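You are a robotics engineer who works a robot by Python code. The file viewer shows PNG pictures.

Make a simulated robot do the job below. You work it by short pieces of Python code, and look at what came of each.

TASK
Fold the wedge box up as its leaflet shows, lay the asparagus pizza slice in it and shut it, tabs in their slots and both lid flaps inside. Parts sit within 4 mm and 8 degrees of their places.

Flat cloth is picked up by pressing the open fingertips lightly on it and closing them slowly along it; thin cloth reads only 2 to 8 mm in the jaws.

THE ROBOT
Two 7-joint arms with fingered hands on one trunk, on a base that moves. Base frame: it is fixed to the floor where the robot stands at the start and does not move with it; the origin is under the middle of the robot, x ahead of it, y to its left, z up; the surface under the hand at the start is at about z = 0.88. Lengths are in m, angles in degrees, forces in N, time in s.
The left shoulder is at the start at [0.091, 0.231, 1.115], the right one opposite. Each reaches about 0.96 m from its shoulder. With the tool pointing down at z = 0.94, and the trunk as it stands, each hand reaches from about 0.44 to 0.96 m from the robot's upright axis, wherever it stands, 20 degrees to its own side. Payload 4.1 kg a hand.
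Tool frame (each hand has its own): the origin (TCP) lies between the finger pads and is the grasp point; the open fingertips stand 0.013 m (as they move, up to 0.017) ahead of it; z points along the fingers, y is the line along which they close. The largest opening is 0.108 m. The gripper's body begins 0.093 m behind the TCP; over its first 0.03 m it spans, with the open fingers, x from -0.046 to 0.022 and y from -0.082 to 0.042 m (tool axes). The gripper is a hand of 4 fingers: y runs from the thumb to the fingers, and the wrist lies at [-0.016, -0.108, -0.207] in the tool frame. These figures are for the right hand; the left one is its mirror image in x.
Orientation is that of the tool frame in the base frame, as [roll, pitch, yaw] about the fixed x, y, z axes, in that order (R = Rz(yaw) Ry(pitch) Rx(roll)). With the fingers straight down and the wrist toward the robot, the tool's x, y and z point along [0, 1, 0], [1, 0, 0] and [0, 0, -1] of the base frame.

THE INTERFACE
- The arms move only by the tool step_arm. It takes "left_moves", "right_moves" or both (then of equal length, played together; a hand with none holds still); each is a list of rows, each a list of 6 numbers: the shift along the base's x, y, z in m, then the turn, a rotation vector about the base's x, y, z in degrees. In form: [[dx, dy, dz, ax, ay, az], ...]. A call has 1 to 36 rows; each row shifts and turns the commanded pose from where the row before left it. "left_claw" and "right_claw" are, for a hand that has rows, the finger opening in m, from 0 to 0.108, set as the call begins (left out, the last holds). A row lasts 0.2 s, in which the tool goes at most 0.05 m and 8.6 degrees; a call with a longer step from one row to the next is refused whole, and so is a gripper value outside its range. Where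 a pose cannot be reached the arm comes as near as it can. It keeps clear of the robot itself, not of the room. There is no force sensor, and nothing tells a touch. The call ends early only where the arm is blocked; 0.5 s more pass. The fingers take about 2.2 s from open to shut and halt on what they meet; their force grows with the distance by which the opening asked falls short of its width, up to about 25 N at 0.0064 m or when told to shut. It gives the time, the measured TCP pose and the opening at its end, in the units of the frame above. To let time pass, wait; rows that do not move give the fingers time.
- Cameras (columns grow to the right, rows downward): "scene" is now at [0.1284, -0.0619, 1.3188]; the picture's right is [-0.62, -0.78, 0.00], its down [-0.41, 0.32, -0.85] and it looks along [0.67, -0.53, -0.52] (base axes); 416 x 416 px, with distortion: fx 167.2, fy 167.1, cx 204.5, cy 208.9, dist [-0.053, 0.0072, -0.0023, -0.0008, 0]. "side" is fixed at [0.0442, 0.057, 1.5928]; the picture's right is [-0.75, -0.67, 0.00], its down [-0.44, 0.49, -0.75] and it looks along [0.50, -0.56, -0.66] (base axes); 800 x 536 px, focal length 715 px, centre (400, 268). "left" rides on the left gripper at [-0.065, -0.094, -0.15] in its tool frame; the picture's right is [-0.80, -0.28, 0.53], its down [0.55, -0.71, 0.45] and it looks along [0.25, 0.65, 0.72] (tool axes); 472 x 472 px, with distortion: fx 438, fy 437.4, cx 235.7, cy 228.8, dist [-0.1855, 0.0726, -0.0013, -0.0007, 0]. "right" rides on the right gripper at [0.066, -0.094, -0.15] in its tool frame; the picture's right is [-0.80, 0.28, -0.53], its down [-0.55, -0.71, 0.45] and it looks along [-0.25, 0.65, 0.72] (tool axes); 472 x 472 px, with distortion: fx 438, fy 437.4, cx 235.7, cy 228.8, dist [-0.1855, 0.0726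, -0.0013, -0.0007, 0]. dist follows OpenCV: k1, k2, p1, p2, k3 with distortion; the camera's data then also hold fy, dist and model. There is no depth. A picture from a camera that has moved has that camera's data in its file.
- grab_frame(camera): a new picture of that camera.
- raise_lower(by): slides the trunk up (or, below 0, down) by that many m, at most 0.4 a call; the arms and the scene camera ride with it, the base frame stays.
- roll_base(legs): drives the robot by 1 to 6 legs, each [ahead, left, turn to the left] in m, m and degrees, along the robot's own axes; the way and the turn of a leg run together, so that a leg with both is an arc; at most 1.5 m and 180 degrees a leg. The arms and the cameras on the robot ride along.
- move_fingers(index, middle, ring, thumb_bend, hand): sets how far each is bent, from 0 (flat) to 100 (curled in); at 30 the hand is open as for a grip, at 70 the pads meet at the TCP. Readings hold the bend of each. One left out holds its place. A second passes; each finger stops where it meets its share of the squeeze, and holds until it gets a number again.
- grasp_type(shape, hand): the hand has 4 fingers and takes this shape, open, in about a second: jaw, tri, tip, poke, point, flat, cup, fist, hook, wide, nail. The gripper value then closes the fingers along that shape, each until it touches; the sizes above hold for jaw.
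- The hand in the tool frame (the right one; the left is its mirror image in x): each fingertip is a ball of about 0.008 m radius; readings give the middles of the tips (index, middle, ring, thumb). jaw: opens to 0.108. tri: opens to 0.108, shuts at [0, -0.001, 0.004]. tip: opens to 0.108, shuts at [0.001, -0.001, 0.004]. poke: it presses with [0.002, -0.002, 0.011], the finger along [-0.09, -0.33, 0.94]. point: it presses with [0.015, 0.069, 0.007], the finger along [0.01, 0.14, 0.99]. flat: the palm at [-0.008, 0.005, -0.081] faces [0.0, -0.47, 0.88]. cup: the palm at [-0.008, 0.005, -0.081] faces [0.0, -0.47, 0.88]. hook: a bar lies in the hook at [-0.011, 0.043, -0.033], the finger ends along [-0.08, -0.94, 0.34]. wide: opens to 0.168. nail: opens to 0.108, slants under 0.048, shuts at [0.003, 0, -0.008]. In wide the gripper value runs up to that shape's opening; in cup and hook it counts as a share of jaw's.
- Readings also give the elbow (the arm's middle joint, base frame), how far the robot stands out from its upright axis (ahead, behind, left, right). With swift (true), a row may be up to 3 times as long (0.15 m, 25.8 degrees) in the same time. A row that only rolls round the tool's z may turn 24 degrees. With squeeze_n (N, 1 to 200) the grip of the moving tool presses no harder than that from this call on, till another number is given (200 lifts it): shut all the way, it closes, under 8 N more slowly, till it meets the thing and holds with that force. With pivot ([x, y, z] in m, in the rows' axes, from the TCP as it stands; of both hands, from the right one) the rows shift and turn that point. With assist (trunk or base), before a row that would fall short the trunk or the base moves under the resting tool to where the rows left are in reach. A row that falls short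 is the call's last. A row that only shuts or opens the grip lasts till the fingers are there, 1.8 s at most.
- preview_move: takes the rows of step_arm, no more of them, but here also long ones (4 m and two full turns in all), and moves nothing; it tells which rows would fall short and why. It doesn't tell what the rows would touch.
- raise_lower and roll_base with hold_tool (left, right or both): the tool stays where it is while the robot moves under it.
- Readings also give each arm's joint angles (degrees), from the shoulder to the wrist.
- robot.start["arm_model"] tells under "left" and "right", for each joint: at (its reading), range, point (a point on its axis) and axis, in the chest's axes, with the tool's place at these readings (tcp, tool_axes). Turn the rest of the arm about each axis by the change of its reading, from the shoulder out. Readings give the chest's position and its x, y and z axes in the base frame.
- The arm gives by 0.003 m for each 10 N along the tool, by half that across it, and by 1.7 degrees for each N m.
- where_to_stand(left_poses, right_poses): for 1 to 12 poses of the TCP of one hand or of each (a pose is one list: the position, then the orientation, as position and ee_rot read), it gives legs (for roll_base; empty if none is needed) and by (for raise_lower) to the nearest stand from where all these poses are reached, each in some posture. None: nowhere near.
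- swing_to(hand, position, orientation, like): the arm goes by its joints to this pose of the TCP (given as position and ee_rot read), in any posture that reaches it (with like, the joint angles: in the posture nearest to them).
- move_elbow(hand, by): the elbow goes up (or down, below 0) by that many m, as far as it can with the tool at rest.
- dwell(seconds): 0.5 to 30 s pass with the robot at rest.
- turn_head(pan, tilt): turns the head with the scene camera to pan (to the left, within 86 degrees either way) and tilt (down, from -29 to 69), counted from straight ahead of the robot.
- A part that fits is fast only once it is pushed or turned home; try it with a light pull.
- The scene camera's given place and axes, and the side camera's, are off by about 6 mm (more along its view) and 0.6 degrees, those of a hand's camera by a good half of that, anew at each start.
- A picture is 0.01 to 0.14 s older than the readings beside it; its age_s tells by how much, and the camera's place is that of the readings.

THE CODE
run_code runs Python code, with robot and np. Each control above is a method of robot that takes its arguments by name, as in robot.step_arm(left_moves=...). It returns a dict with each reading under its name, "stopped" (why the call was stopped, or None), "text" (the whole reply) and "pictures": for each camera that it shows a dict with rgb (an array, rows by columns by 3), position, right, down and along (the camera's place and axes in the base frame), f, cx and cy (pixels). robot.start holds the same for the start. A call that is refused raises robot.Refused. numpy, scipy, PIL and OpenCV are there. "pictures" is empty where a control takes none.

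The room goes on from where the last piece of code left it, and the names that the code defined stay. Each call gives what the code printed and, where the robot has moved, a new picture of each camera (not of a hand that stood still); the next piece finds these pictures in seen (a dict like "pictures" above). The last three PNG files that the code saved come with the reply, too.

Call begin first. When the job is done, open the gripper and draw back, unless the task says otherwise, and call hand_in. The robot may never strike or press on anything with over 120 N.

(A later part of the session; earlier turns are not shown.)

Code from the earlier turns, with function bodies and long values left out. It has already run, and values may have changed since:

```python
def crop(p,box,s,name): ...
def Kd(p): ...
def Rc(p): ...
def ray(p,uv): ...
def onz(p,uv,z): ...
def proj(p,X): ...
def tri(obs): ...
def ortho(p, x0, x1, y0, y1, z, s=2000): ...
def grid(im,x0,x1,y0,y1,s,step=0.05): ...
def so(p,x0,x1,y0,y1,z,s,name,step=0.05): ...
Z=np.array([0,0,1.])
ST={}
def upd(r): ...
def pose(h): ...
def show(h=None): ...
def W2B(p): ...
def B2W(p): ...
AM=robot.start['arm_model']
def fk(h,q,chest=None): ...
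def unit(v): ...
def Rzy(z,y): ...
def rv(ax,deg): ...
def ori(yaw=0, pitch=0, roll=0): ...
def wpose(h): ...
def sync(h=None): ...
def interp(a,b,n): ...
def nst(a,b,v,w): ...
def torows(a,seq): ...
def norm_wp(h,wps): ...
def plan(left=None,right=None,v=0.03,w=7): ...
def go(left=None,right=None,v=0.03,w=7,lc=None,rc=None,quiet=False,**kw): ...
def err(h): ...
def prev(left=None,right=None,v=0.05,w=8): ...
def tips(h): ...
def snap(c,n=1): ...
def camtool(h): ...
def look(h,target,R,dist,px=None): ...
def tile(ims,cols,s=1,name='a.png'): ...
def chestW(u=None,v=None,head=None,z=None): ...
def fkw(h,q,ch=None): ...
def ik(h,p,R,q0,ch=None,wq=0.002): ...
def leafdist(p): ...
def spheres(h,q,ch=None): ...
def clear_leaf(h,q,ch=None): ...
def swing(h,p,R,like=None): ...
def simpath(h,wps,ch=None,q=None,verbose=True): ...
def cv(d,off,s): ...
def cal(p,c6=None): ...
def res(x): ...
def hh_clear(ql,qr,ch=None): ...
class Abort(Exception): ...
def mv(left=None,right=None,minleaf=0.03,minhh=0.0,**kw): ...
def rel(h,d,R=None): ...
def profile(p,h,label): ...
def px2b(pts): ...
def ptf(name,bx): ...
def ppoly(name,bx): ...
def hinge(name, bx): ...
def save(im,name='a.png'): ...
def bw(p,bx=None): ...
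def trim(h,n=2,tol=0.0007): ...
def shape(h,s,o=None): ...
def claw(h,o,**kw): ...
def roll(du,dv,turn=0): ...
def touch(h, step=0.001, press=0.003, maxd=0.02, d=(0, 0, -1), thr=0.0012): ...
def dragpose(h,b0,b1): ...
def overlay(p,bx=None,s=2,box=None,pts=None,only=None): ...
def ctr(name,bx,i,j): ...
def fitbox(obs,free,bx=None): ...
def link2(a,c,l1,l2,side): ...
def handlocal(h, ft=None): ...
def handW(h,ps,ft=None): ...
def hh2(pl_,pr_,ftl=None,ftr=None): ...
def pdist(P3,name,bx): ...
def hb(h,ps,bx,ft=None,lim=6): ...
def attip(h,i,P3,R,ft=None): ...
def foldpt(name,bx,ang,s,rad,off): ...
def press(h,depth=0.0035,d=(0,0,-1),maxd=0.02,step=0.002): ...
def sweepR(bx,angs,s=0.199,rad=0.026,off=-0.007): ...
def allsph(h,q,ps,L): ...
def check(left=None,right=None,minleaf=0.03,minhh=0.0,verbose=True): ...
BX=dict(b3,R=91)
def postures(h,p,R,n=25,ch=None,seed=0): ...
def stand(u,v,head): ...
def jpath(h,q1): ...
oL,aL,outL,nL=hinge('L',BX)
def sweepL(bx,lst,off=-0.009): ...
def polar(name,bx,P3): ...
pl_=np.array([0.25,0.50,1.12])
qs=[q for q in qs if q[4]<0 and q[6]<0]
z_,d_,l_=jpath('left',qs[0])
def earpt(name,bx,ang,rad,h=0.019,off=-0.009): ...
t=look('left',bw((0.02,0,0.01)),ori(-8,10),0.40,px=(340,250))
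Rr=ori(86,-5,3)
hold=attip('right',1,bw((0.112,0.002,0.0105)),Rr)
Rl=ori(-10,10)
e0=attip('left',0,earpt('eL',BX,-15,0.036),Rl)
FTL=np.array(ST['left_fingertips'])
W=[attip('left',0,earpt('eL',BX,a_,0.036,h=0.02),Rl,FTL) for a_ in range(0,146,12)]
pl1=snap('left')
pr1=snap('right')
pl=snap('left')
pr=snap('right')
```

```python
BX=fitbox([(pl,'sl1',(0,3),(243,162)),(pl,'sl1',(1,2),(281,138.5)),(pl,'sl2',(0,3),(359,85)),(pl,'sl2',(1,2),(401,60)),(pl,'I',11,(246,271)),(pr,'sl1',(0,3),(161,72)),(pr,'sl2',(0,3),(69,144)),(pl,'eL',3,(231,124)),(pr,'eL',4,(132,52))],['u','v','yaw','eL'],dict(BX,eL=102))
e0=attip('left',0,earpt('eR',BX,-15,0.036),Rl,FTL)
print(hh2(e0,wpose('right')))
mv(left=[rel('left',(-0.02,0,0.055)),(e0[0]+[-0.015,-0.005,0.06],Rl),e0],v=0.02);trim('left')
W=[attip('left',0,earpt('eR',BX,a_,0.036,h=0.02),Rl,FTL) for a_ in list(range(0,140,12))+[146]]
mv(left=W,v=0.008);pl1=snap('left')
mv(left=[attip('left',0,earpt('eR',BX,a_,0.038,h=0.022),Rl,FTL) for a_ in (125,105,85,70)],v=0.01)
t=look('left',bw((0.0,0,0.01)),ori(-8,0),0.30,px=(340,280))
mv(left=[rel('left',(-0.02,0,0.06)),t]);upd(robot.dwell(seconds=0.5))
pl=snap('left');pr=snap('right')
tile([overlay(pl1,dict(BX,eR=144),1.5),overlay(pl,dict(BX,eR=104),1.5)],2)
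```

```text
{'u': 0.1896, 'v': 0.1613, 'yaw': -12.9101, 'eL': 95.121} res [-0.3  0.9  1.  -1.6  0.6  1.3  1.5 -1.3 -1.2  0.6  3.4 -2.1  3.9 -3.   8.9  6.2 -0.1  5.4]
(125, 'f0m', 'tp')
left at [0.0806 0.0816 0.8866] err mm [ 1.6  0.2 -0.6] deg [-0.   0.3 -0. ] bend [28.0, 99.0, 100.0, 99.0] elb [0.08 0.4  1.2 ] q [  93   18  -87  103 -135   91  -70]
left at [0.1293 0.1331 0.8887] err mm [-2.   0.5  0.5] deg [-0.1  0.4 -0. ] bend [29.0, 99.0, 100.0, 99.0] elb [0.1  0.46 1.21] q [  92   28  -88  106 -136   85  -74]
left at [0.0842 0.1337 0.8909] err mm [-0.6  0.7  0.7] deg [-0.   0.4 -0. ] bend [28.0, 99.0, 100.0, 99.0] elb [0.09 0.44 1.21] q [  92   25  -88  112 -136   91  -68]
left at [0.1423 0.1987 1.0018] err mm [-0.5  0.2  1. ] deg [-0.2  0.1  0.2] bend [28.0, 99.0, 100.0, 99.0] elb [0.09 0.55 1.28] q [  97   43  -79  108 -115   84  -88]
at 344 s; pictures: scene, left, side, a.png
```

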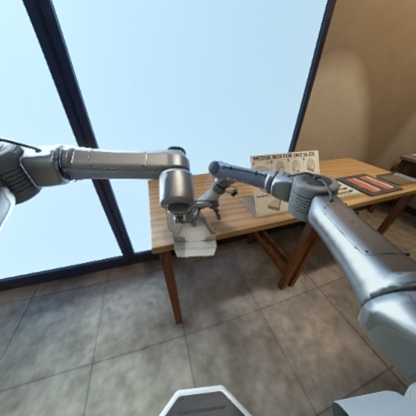

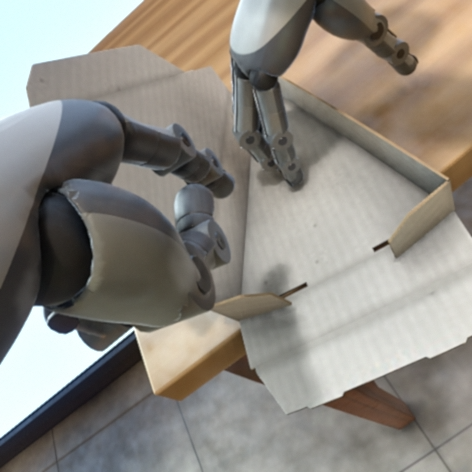

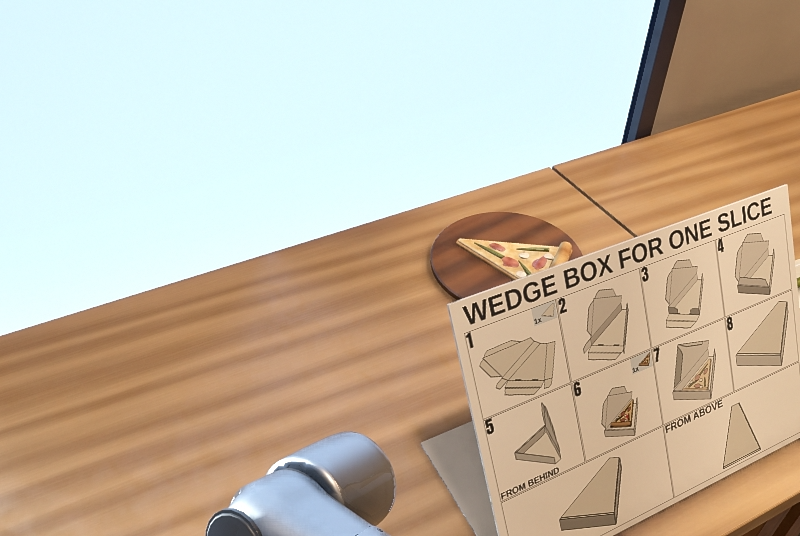

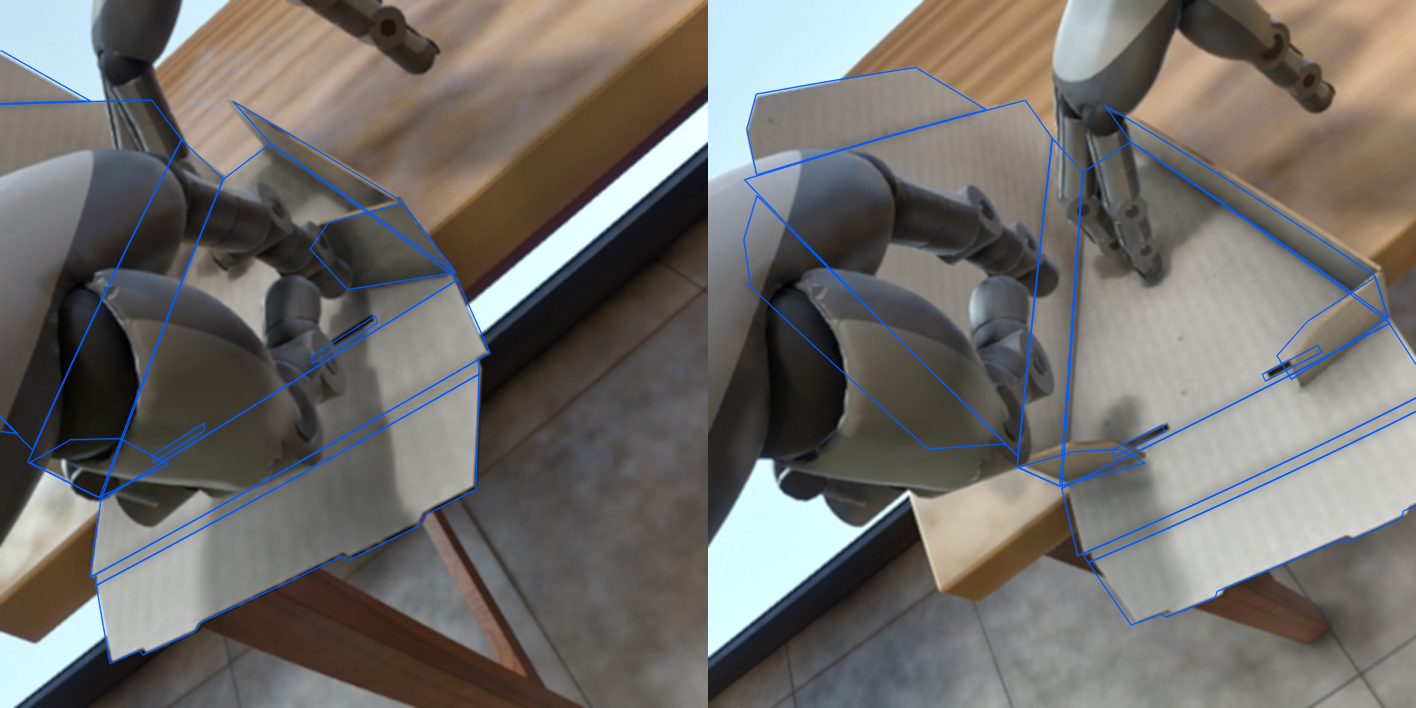

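```python
BX=fitbox([(pl,'R',2,(446,181)),(pl,'eR',4,(395,256)),(pl,'eR',3,(388,238)),(pl,'eL',4,(291,305)),(pl,'eL',3,(278,295)),(pl,'L',2,(213,309)),(pl,'sl1',(1,2),(306,285)),(pl,'sl2',(0,3),(374,250)),(pl,'I',11,(286,414))],['u','v','yaw','R','L','eL','eR'],dict(BX,eR=100))
mv(left=rel('left',(-0.06,0,0.02)))
shape('left','jaw',0.108);FJ=np.array(ST['left_fingertips']);print(FJ)
def jawft(o):
    f=FJ.copy();f[:3,1]=o/2+0.008;f[3,1]=-(o/2+0.008);f[3,0]=np.interp(o,[0,0.108],[-0.001,0.007]);f[3,2]=np.interp(o,[0,0.108],[0.004,0.002]);return f
def bpose(bx_,z_,pitch,o,by=0.004):
    R=ori(BX['yaw'],pitch);return attip('left',1,bw((bx_,by,z_)),R,jawft(o))
def liftpt(a,r=0.066): a=np.radians(a);return -r*np.cos(a)-0.01*np.sin(a), r*np.sin(a)-0.01*np.cos(a)
for a_ in(-15,10,40,70,95):
    ps=bpose(*liftpt(a_),58,0.108);print(a_,hb('left',ps,dict(BX,B=min(max(a_,0),90)),ft=jawft(0.108)),hh2(ps,wpose('right'),jawft(0.108)))
for (x_,z_,p_,o_,ph) in[(-0.008,0.064,58,0.034,0),(0.015,0.063,48,0.034,45),(0.030,0.046,33,0.034,90),(0.031,0.022,8,0.026,135),(0.015,0.014,0,0.010,180)]:
    ps=bpose(x_,z_,p_,o_);print(ph,hb('left',ps,dict(BX,B=90,s=ph/2,I=ph/2,eL=108,eR=108),ft=jawft(o_)),hh2(ps,wpose('right'),jawft(o_)))
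w0=bpose(*liftpt(-15),58,0.108)
pre=(w0[0]-0.04*rv(Z,BX['yaw']).apply([1,0,0]),w0[1])
check(left=[(pre[0]+[0,0,0.1],pre[1]),pre,w0,bpose(*liftpt(50),58,0.108),bpose(*liftpt(95),58,0.108),bpose(0.031,0.022,8,0.026)])
```

```text
{'u': 0.1892, 'v': 0.1589, 'yaw': -12.6583, 'R': 89.5313, 'L': 88.2008, 'eL': 97.484, 'eR': 98.0978} res [ 1.4 -0.9  0.4 -0.5 -1.6  1.5  3.4 -0.5  0.6  0.  -3.7  0.7  0.2 -1.4 -0.9 -0.6 -0.6  1. ]
left at [0.0817 0.1985 1.0198] err mm [-1.1 -0.  -1. ] deg [-0.4 -0.   0.3] bend [28.0, 99.0, 100.0, 99.0] elb [0.08 0.54 1.29] q [ 100   42  -77  116 -112   90  -80]
[[-0.0089  0.0599  0.004 ]
 [ 0.0101  0.0606  0.0043]
 [ 0.0276  0.0622  0.0007]
 [ 0.0073 -0.0615  0.0025]]
-15 {'I': {'f1m': -4, 'f2m': -2, 'f2d': -1}} (143, 'f1tip', 'f0tip')
10 {'I': {'f1d': -7, 'f0d': -5, 'f2d': -5}} (144, 'f1tip', 'f0tip')
40 {'I': {'f1d': -2, 'f2d': 0, 'f1m': 1}} (133, 'f1tip', 'f0m')
70 {'I': {'f1tip': 2, 'f0tip': 2, 'f1d': 3}} (109, 'f1tip', 'f0m')
95 {'I': {'f1tip': -4, 'f0tip': -4, 'f2tip': -1}} (82, 'f1tip', 'f0p')
0 {'I': {'f1d': 0, 'f1tip': 0, 'f0tip': 0}} (86, 'f1tip', 'f0p')
45 {'I': {'f1tip': -2, 'f0tip': -1, 'f2tip': 2}} (61, 'f1m', 'f0p')
90 {'B': {'ttip': 4}, 'I': {'f1tip': -2, 'f0tip': -2, 'f2tip': 1}} (38, 'f1m', 'f0p')
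135 {'B': {'ttip': 3}, 'I': {'f1tip': -1, 'f0tip': -1, 'f2tip': 1}} (21, 'f1p', 'f0p')
180 {'B': {'ttip': 3}, 'I': {'f2tip': 2, 'f1tip': 2, 'f0tip': 2}} (27, 'f1p', 'f0m')
check FAIL leaf 0.295 hh -0.001 ik 4.2 {'left': [128, 12, -138, 95, -114, 33, -51]} left hand would fall short: row 8 (row 8: the arm would meet the robot's body; short by 0.015 m and 7.0 degrees; another posture of the arm reaches the last pose; with assist the robot looks for a place from which the rows are in reach)
at 347 s; pictures: scene, left, side
```

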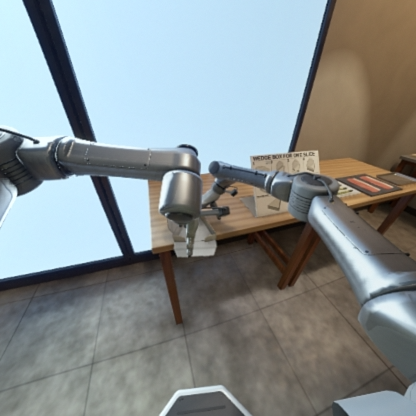

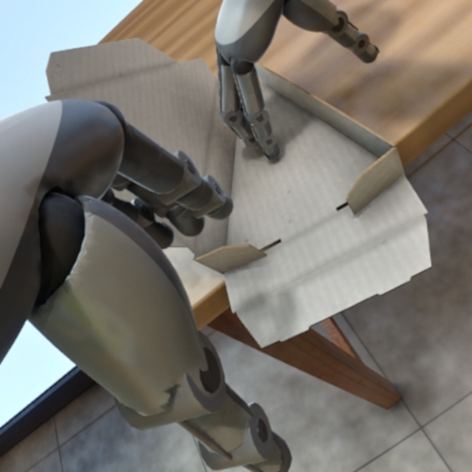

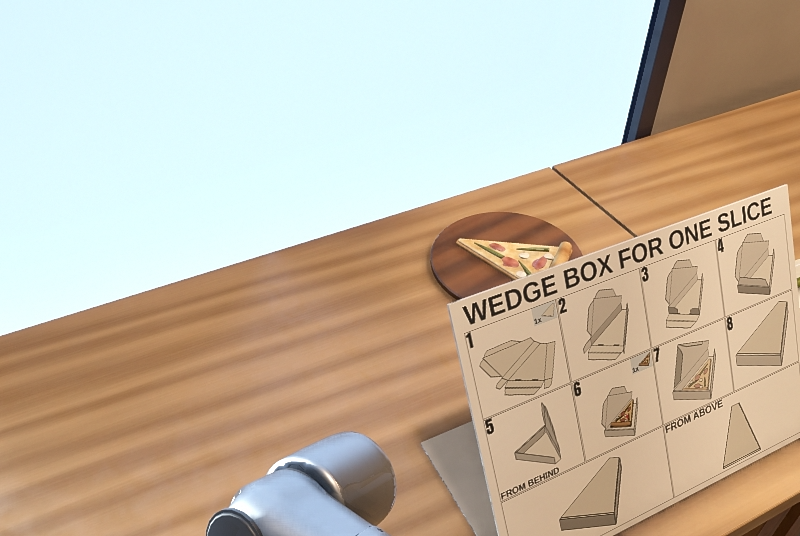

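```python
mv(right=rel('right',(0,0,0.012)),v=0.004,quiet=True);mv(right=[rel('right',(0,0,0.06)),rel('right',(-0.10,-0.02,0.24))],left=((0.08,0.42,1.15),ori(-15)))
stand(-0.52,0.10,14)
print(wpose('left')[0],wpose('right')[0],clear_leaf('right',ST['right_joint angles']))
upd(robot.turn_head(pan=-10,tilt=30))
Rr=ori(84,-5,3);hold=attip('right',1,bw((0.122,0.0,0.0105)),Rr);print(hb('right',hold,BX,lim=15))
check(right=[(hold[0]+[0,-0.01,0.15],Rr),hold])
check(left=[((0.0,0.35,1.05),ori(-13,20)),(pre[0]+[0,0,0.1],pre[1]),pre,w0,bpose(*liftpt(50),58,0.108),bpose(*liftpt(95),58,0.108),bpose(0.031,0.022,8,0.026)],minhh=-1)
```

```text
left at [0.0791 0.4193 1.1509] err mm [-0.9 -0.7  0.9] deg [-0.3  0.2  0.4] bend [31.0, 30.0, 30.0, 32.0] elb [-0.07  0.79  1.33] q [  99   87  -65  128  -91   81 -116]
right at [0.1833 0.0579 1.1467] err mm [-1.2  1.   0. ] deg [-0.4  0.  -0.4] bend [31.0, 30.0, 30.0, 32.0] elb [-0.11 -0.18  1.32] q [102  54 -75  84 133 -78 -44]
chest [-0.5191  0.1036  1.1673] head 13.4
[-0.1211  0.4258  1.1501] [0.1278 0.1449 1.1455] 0.3553780405079189
{'base': {'f1tip': 2, 'f0tip': 3, 'f2tip': 5}, 'table': {'f1tip': 4}}
check ok leaf 0.122 hh 0.277 ik 0.0 {'right': [82, 42, -80, 52, 123, -63, -52]} 
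check FAIL leaf 0.295 hh -0.012 ik 10.2 {'left': [82, 23, -73, 72, -128, 54, -131]} left hand would fall short: row 11, 12, 13, 14, 17, 32 (row 11: joint 5, 7 at its end (1 is at the shoulder); short by 0.009 m and 1.0 degrees; another posture of the arm reaches the last pose; with assist the robot looks for a place from which the rows are in reach)
at 356 s; pictures: scene, right, left, side
```

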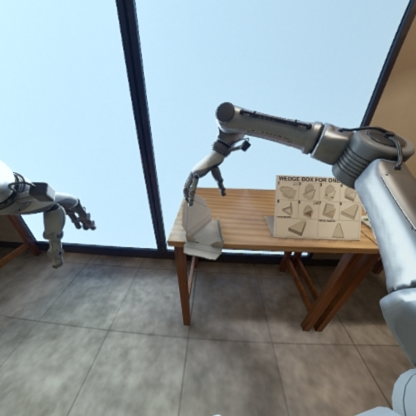

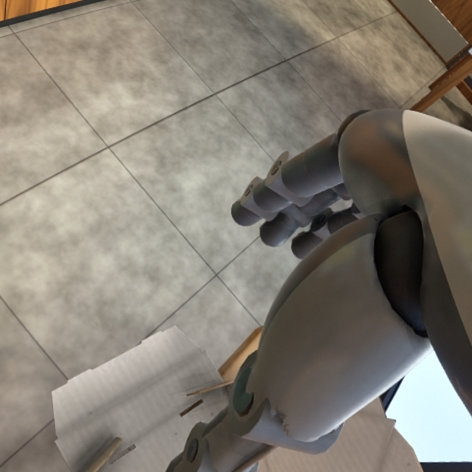

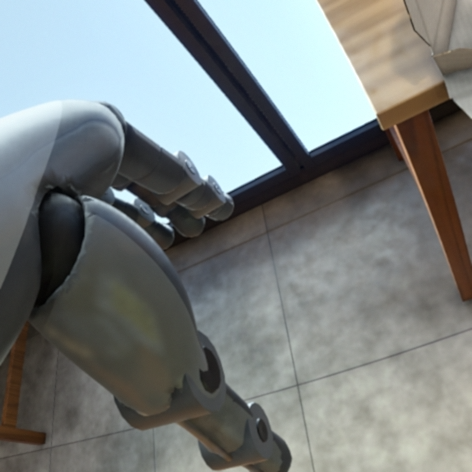

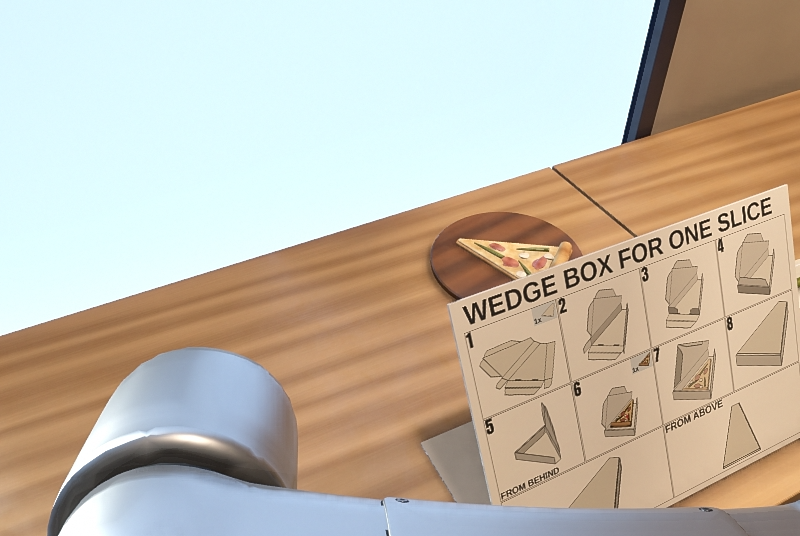

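```python
def runpath(h,q,wps,ch=None):
    lo,hi=np.array(AM[h]['range']).T;m=999;me=0;last=None;Q=[]
    for w in wps:
        for p,R in ([w] if last is None else interp(last,w,nst(last,w,0.03,8))):
            q,e1,e2=ik(h,p,R,q,ch);me=max(me,e1);m=min(m,np.minimum(q-lo,hi-q).min())
        last=w;Q.append(np.round(q).astype(int).tolist())
    return round(m),round(me,1),Q
def pathB(pit): 
    w0=bpose(*liftpt(-15),pit,0.108);pre=(w0[0]-0.035*rv(Z,BX['yaw']).apply([1,0,0]),w0[1])
    return [(pre[0]+[0,0,0.12],pre[1]),pre,w0,bpose(*liftpt(50),pit,0.108),bpose(*liftpt(95),pit,0.108),bpose(0.030,0.046,33,0.034),bpose(0.015,0.014,0,0.01)]
PB=pathB(55)
for q in postures('left',*PB[0],n=30):
    m,me,Q=runpath('left',q,PB);print(m,me,Q[0],Q[2],Q[-1],np.round(fkw('left',Q[2])[2][3],2))
```

```text
0 10.7 [76, 35, -96, 127, 154, 85, -74] [67, 27, -102, 108, 143, 79, -66] [52, -17, -3, 76, 164, 88, -172] [-0.17  0.51  1.04]
31 0.0 [45, 33, -80, 113, -47, -63, 97] [41, 27, -84, 90, -62, -55, 116] [82, 22, -83, 86, 50, -60, 66] [-0.28  0.53  0.91]
0 7.9 [124, -14, -147, 117, -164, 101, 3] [106, -15, -147, 97, -164, 96, -9] [107, 18, -118, 64, -81, 29, -133] [-0.13  0.2   1.19]
0 10.7 [36, 31, -53, 127, 155, 57, -116] [29, 24, -56, 109, 136, 43, -104] [52, -17, -3, 76, 164, 88, -172] [-0.33  0.51  0.86]
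3 0.0 [87, 30, -127, 115, -32, -91, 138] [77, 21, -130, 93, -35, -86, 146] [119, 10, -144, 85, 48, -10, 122] [-0.14  0.47  1.08]
0 0.0 [-4, -22, -29, 119, -3, -34, -19] [-3, -17, -26, 100, 5, -14, -22] [51, -22, -8, 73, -7, -86, 6] [-0.47  0.23  0.8 ]
at 356 s; pictures: none, as the robot has not moved
```

```python
mv(right=[(hold[0]+[-0.03,-0.01,0.2],Rr),(hold[0]+[0,-0.005,0.06],Rr),(hold[0]+[0,0,0.012],Rr)],v=0.025)
pr=snap('right')
pp=PB[0][0]+[-0.02,0.08,0.08]
q1,e1,e2=ik('left',pp,PB[0][1],np.array([50,40,-80,113,-47,-63,97.]));print(q1,e1,pp);z_,d_,l_=jpath('left',q1)
save(overlay(pr,BX,1.5))
if d_>0.08:
    try: swing('left',pp,PB[0][1],q1);check(left=PB)
    except robot.Refused as e: print(e)
```

```text
right at [0.2935 0.0721 0.9134] err mm [ 1.  -1.4  1.7] deg [-0.3 -0.1  0.2] bend [31.0, 30.0, 30.0, 32.0] elb [-0.   -0.16  1.19] q [ 84  44 -82  54 124 -63 -51]
[ 49.6096  49.6566 -77.8558 128.0253 -38.4317 -62.6613  97.5888] 0.0016800453304137036 [0.0359 0.2626 1.0049]
jpath zmin 0.933 other 0.222 leaf 0.476
left at [0.0357 0.2628 1.0056] err mm [-0.2  0.3  0.7] deg [-0.2  0.1  0.1] bend [31.0, 30.0, 30.0, 32.0] elb [-0.28  0.65  1.06] q [ 56  52 -85 129 -39 -66 104]
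check ok leaf 0.296 hh 0.013 ik 0.0 {'left': [88, 24, -92, 87, 54, -53, 72]}
at 364 s; pictures: scene, right, left, side, a.png
```

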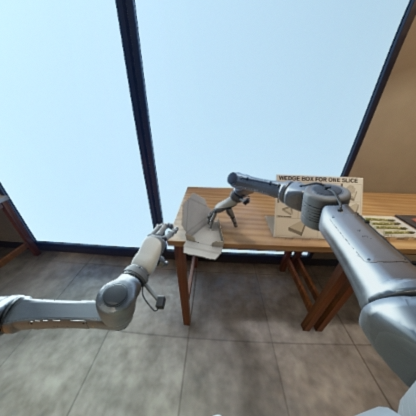

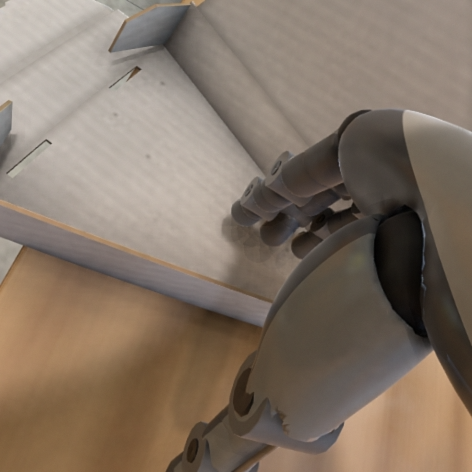

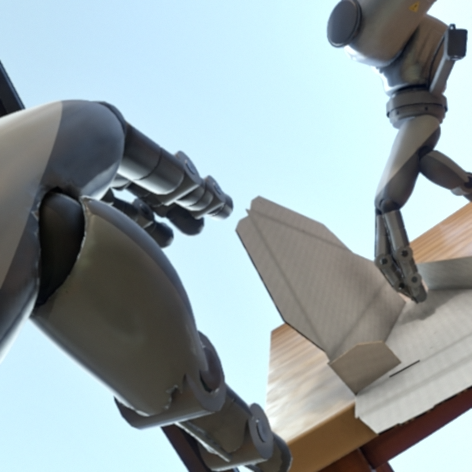

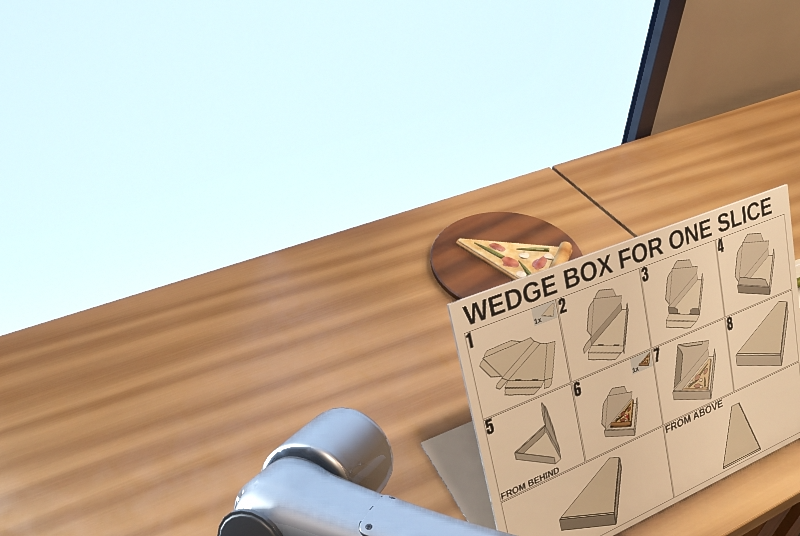

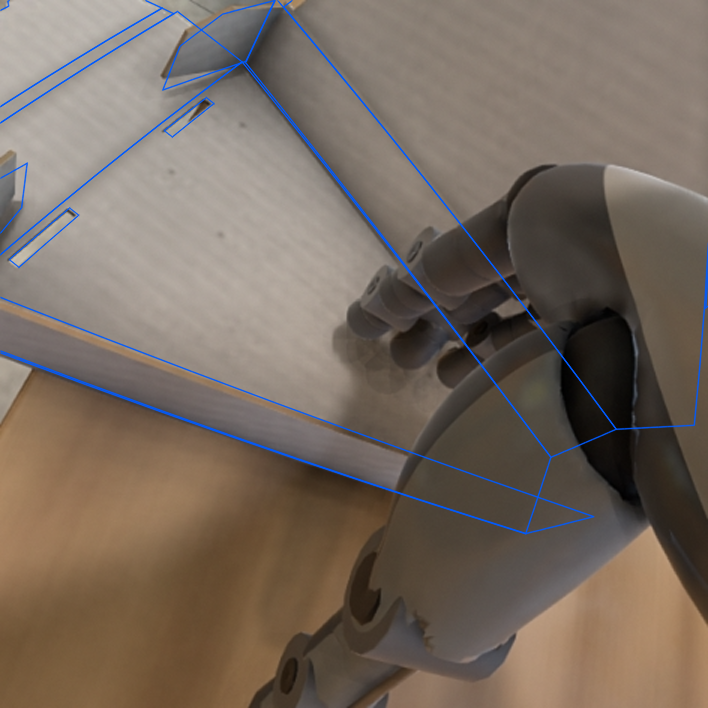

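```python
Rr=ori(84,-5,-0.5);hold=attip('right',1,bw((0.124,0.0,0.0115)),Rr)
go(right=hold,v=0.004,quiet=True);press('right',0.0045)
w0=bpose(*liftpt(-20),55,0.108);pre=(w0[0]-0.035*rv(Z,BX['yaw']).apply([1,0,0]),w0[1]);print(hb('left',w0,BX))
mv(left=[(pre[0]+[0,0,0.12],pre[1]),pre,w0],v=0.02)
mv(left=[bpose(*liftpt(a_,r_),55,0.108) for a_,r_ in((-10,0.066),(0,0.066),(12,0.065),(25,0.064),(40,0.063),(55,0.062),(68,0.062),(80,0.062))],v=0.006);err('right')
pl=snap('left');pr=snap('right');b=dict(BX,B=78,s=3,I=3,eL=104,eR=104)
tile([overlay(pr,b,1.5),overlay(pl,b,1.5)],2)
```

```text
press [0.8, 0.7, 2.3, 5.1] tips z [0.8905 0.8904 0.8953 0.9016] [31.0, 30.0, 30.0, 32.0]
{'I': {'f1m': -1, 'f2m': 1, 'f2d': 4}}
left at [0.0922 0.1742 0.7991] err mm [-0.4 -0.1 -0.6] deg [0.4 0.  0.1] bend [31.0, 30.0, 30.0, 32.0] elb [-0.25  0.53  0.94] q [ 48  28 -93  90 -58 -61 122]
left at [0.1304 0.1666 0.8913] err mm [0.7 0.6 0.3] deg [0.4 0.  0.1] bend [31.0, 30.0, 30.0, 32.0] elb [-0.22  0.54  0.98] q [ 55  30 -88  97 -46 -61 112]
right at [0.2966 0.0732 0.8987] err mm [2.3 0.2 4.6] deg [ 0.9 -0.6 -0.4] bend [31.0, 30.0, 30.0, 32.0] elb [-0.   -0.18  1.19] q [ 82  45 -82  59 121 -57 -50]
at 376 s; pictures: scene, right, left, side, a.png
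```

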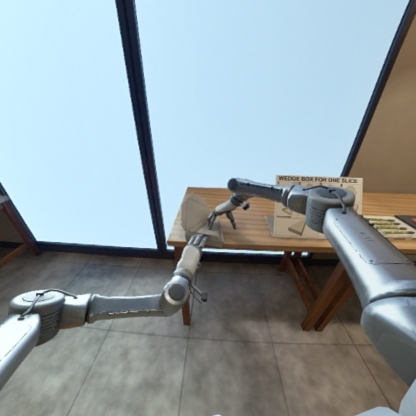

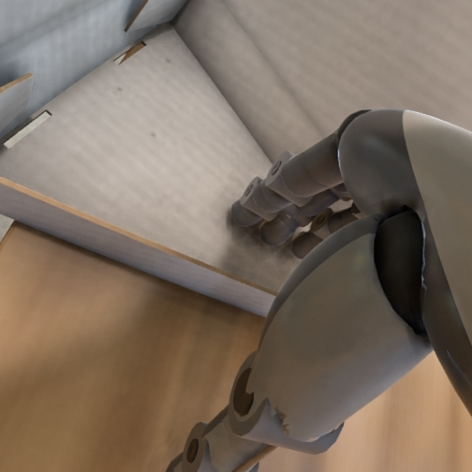

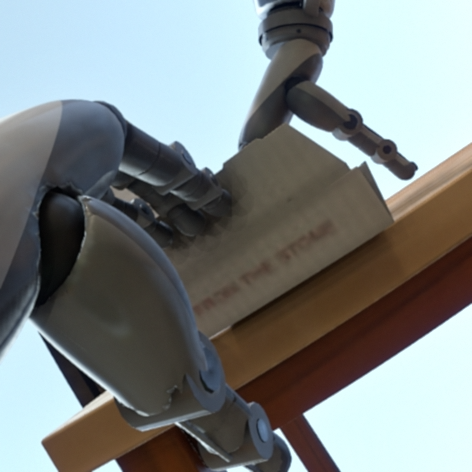

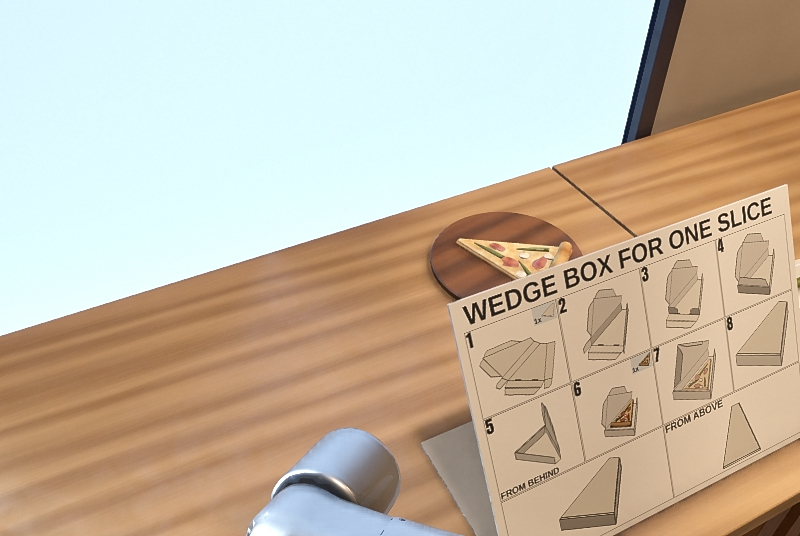

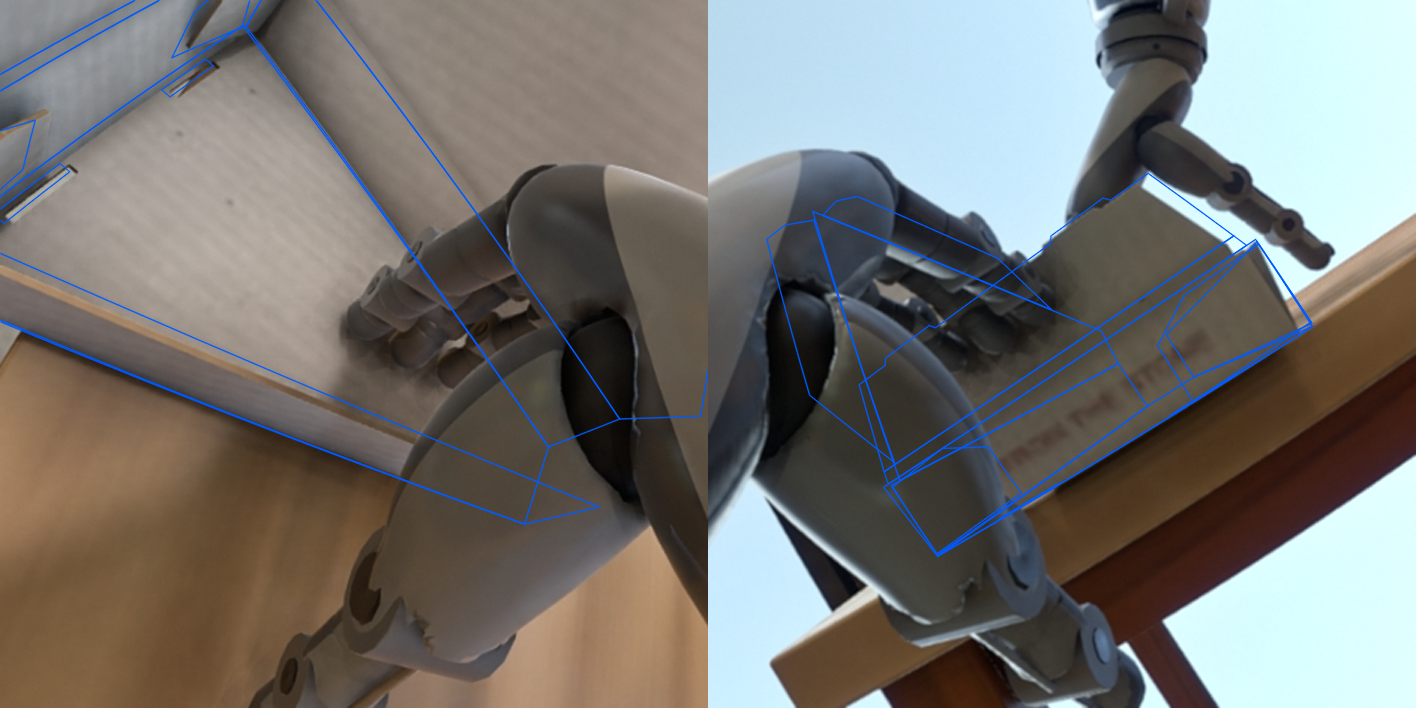

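```python
BX=fitbox([(pr,'sl1',(0,3),(145,44)),(pr,'sl1',(1,2),(116,64)),(pr,'sl2',(0,3),(49,113)),(pr,'sl2',(1,2),(5,147)),(pl,'B',1,(393,221))],['u','v','yaw'])
def rollpt(ph,r=0.029,off=0.011):
    a=np.radians(ph);T=np.array([0.001,0.036])+0.005*np.array([np.sin(a/2),np.cos(a/2)])
    return tuple(T+(r-0.005)*np.array([np.sin(a),np.cos(a)])+off*np.array([-np.cos(a),np.sin(a)]))
mv(left=[bpose(*rollpt(p_),55,0.108) for p_ in(0,12,24)],v=0.004)
def tipsb(h): R,t=ptf('base',BX);return (tips(h)-t)@R
print(tipsb('left'))
for o in(0.094,0.08,0.066,0.052,0.042):
    go(left=bpose(*rollpt(24),55,o),lc=o,v=0.004,quiet=True);upd(robot.dwell(seconds=0.5));print(o,tipsb('left')[[1,3]].round(4).tolist(),ST['left_bend'])
err('right')
pl=snap('left');pr=snap('right');b=dict(BX,B=90,s=12,I=12,eL=108,eR=108)
tile([overlay(pr,b,1.5),overlay(pl,b,1.5)],2)
```

```text
{'u': 0.1923, 'v': 0.1607, 'yaw': -13.2249} res [ 0.6 -0.8  0.8 -0.6  1.1 -1.   1.4 -1.5  5.2 -1.2]
left at [0.1548 0.1637 0.8982] err mm [ 0.3  0.4 -0.8] deg [ 0.3 -0.2  0.1] bend [31.0, 30.0, 30.0, 32.0] elb [-0.21  0.53  1.  ] q [ 57  29 -87  93 -45 -57 114]
[[ 0.0001 -0.0145  0.067 ]
 [ 0.0013  0.0045  0.0669]
 [-0.001   0.0217  0.069 ]
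 [-0.0703  0.0018 -0.0336]]
0.094 [[0.0026, 0.0023, 0.0664], [-0.0605, -0.0003, -0.023]] [35.0, 35.0, 35.0, 35.0]
0.08 [[0.001, 0.0038, 0.0673], [-0.0545, -0.0013, -0.011]] [40.0, 40.0, 40.0, 41.0]
0.066 [[0.0016, 0.0039, 0.0681], [-0.0464, -0.0023, 0.0015]] [47.0, 46.0, 45.0, 46.0]
0.052 [[0.0023, 0.0042, 0.0654], [-0.0387, -0.0032, 0.0104]] [52.0, 51.0, 51.0, 49.0]
0.042 [[0.0013, 0.0036, 0.0671], [-0.0327, -0.0032, 0.0207]] [56.0, 55.0, 54.0, 55.0]
right at [0.2977 0.0737 0.9004] err mm [3.4 0.7 6.3] deg [ 0.8 -0.6 -0.4] bend [31.0, 30.0, 30.0, 32.0] elb [-0.   -0.18  1.19] q [ 82  45 -82  60 121 -57 -50]
at 386 s; pictures: scene, left, side, a.png
```

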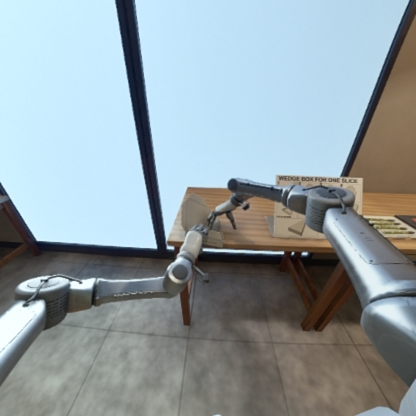

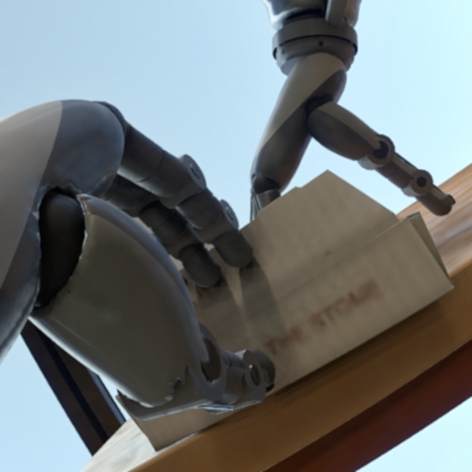

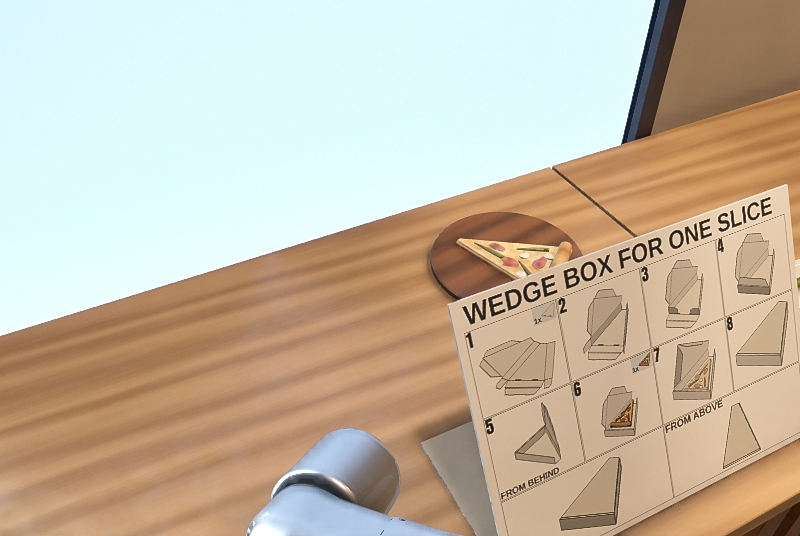

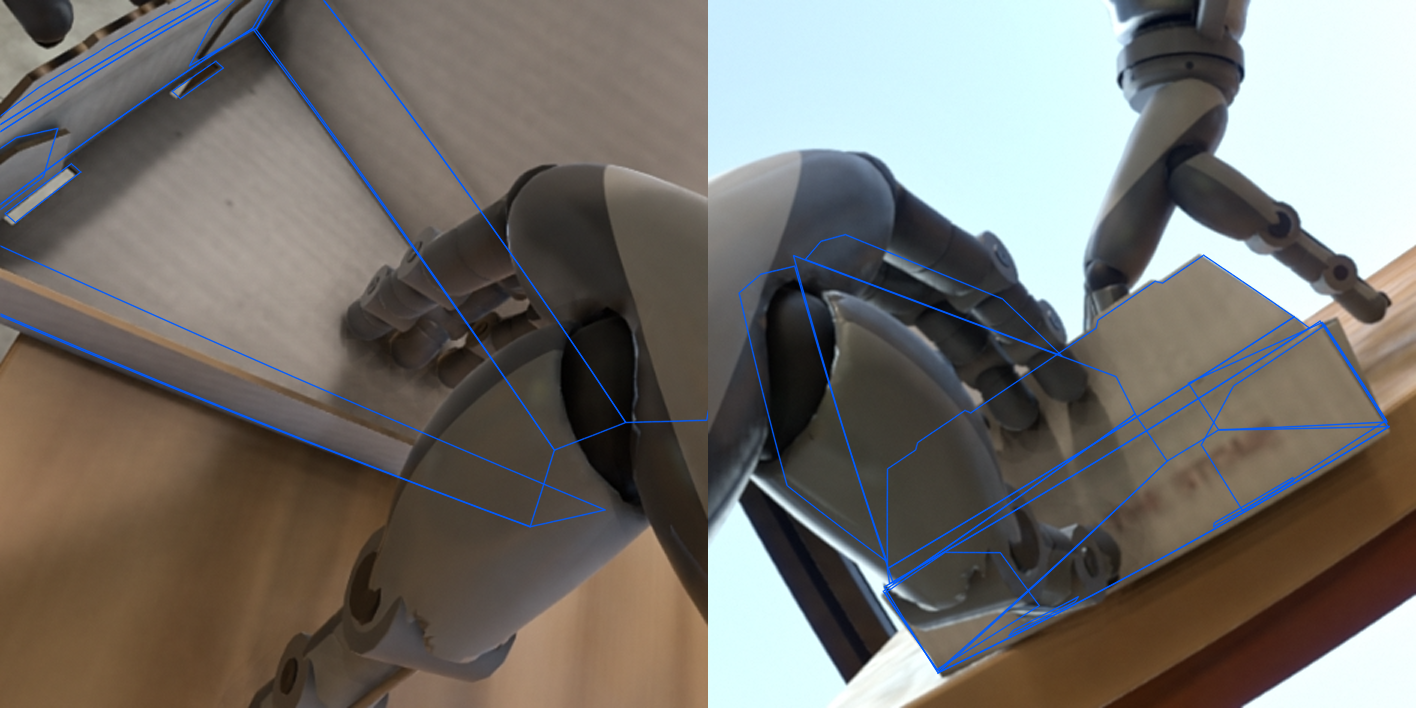

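```python
mv(left=[bpose(*rollpt(p_),pit,0.042) for p_,pit in((36,53),(48,50),(60,46))],v=0.004,w=2);print(tipsb('left')[[1,3]].round(4).tolist())
pl1=snap('left');pr1=snap('right')
go(left=[bpose(*rollpt(p_),pit,0.038) for p_,pit in((72,41),(84,36),(94,31))],lc=0.038,v=0.004,w=2);print(tipsb('left').round(4).tolist(),ST['left_bend'])
pl=snap('left');pr=snap('right');b=dict(BX,B=90,s=45,I=45,eL=108,eR=108);b1=dict(b,s=30,I=30)
tile([overlay(pr1,b1,1.3),overlay(pl1,b1,1.3),overlay(pr,b,1.3),overlay(pl,b,1.3)],2)
```

```text
left at [0.1863 0.1568 0.9229] err mm [-0.3  1.  -1.1] deg [ 0.2 -0.5 -0.2] bend [53.0, 55.0, 54.0, 55.0] elb [-0.18  0.52  1.04] q [ 65  29 -87  94 -27 -55 106]
[[0.018, 0.0041, 0.0609], [-0.0226, -0.0026, 0.0201]]
left at [0.1919 0.1529 0.9217] err mm [-2.9 -0.9  3.2] deg [-0.2 -1.  -0.5] bend [55.0, 55.0, 56.0, 57.0] elb [-0.15  0.51  1.1 ] q [ 73  29 -89  96  -2 -53  98]
[[0.0271, -0.0167, 0.053], [0.0282, 0.0016, 0.0534], [0.025, 0.0188, 0.0561], [-0.0203, -0.0053, 0.0238]] [55.0, 55.0, 56.0, 57.0]
at 390 s; pictures: scene, left, side, a.png
```

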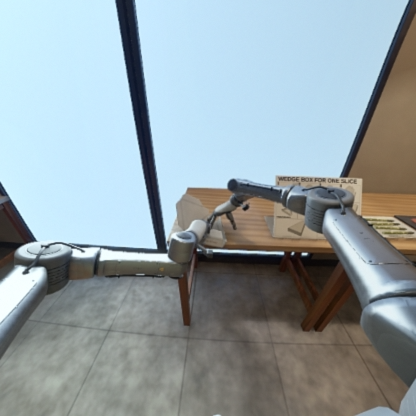

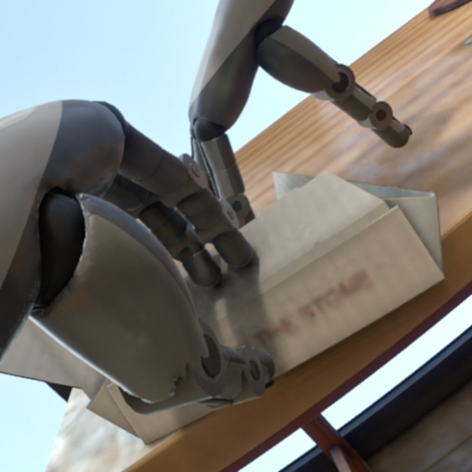

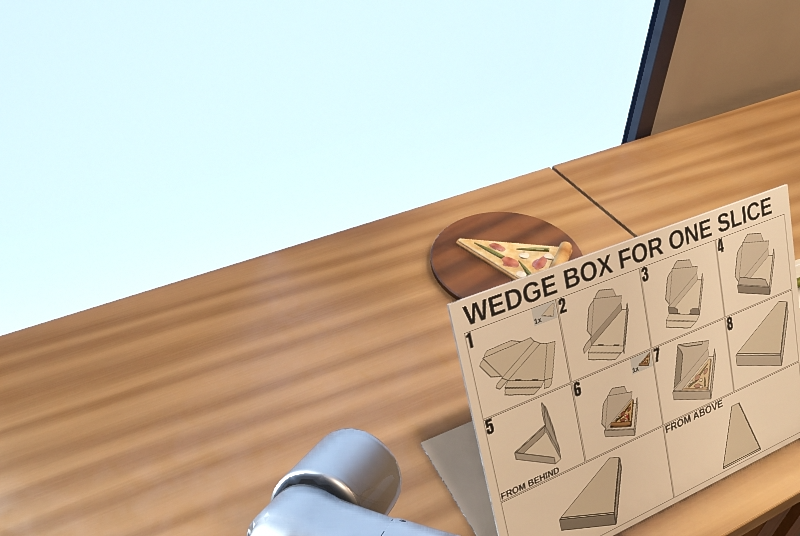

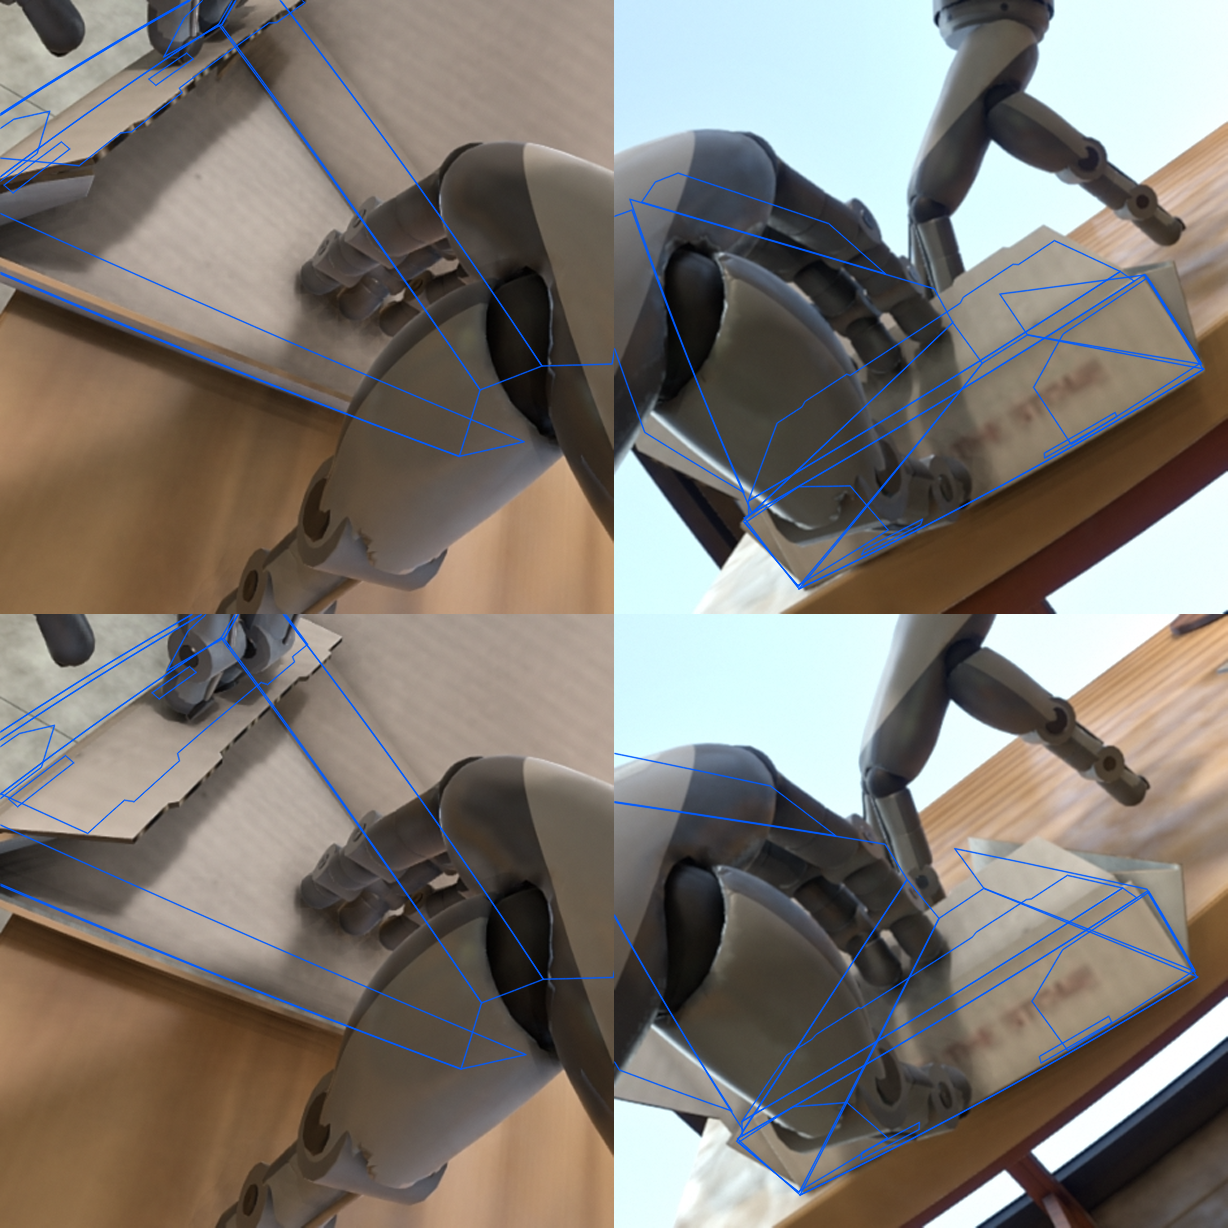

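```python
b=fitbox([(pl,'B',2,(398,206)),(pl,'B',1,(444,277)),(pl,'I',2,(326,171)),(pl,'R',2,(436,192)),(pl,'R',1,(273,172)),(pl,'B',0,(147,446)),(pl,'L',2,(87,407)),(pr,'I',2,(103,173)),(pr,'I',11,(263,17))],['u','v','yaw','B','s','I','R','L'],dict(b,B=105,s=30,I=30,R=70,L=75))
tile([overlay(pr,b,2,(0,0,330,330)),overlay(pl,b,2,(70,142,472,472))],2)
err('right')
```

```text
{'u': 0.1944, 'v': 0.1597, 'yaw': -12.4492, 'B': 124.8, 's': -66.5447, 'I': 87.4134, 'R': 64.9268, 'L': 73.8302} res [ 0.8 -0.   1.8 -2.2  2.8  1.1 -0.2  0.   0.8  1.6 -3.3 -1.4  0.7  0.7  1.8 -2.2  0.5  0.6]
right at [0.2965 0.071  0.8998] err mm [ 2.2 -2.   5.7] deg [ 0.8 -0.5 -0.5] bend [31.0, 30.0, 30.0, 32.0] elb [-0.   -0.18  1.19] q [ 82  45 -82  59 121 -57 -50]
at 390 s; pictures: a.png
```

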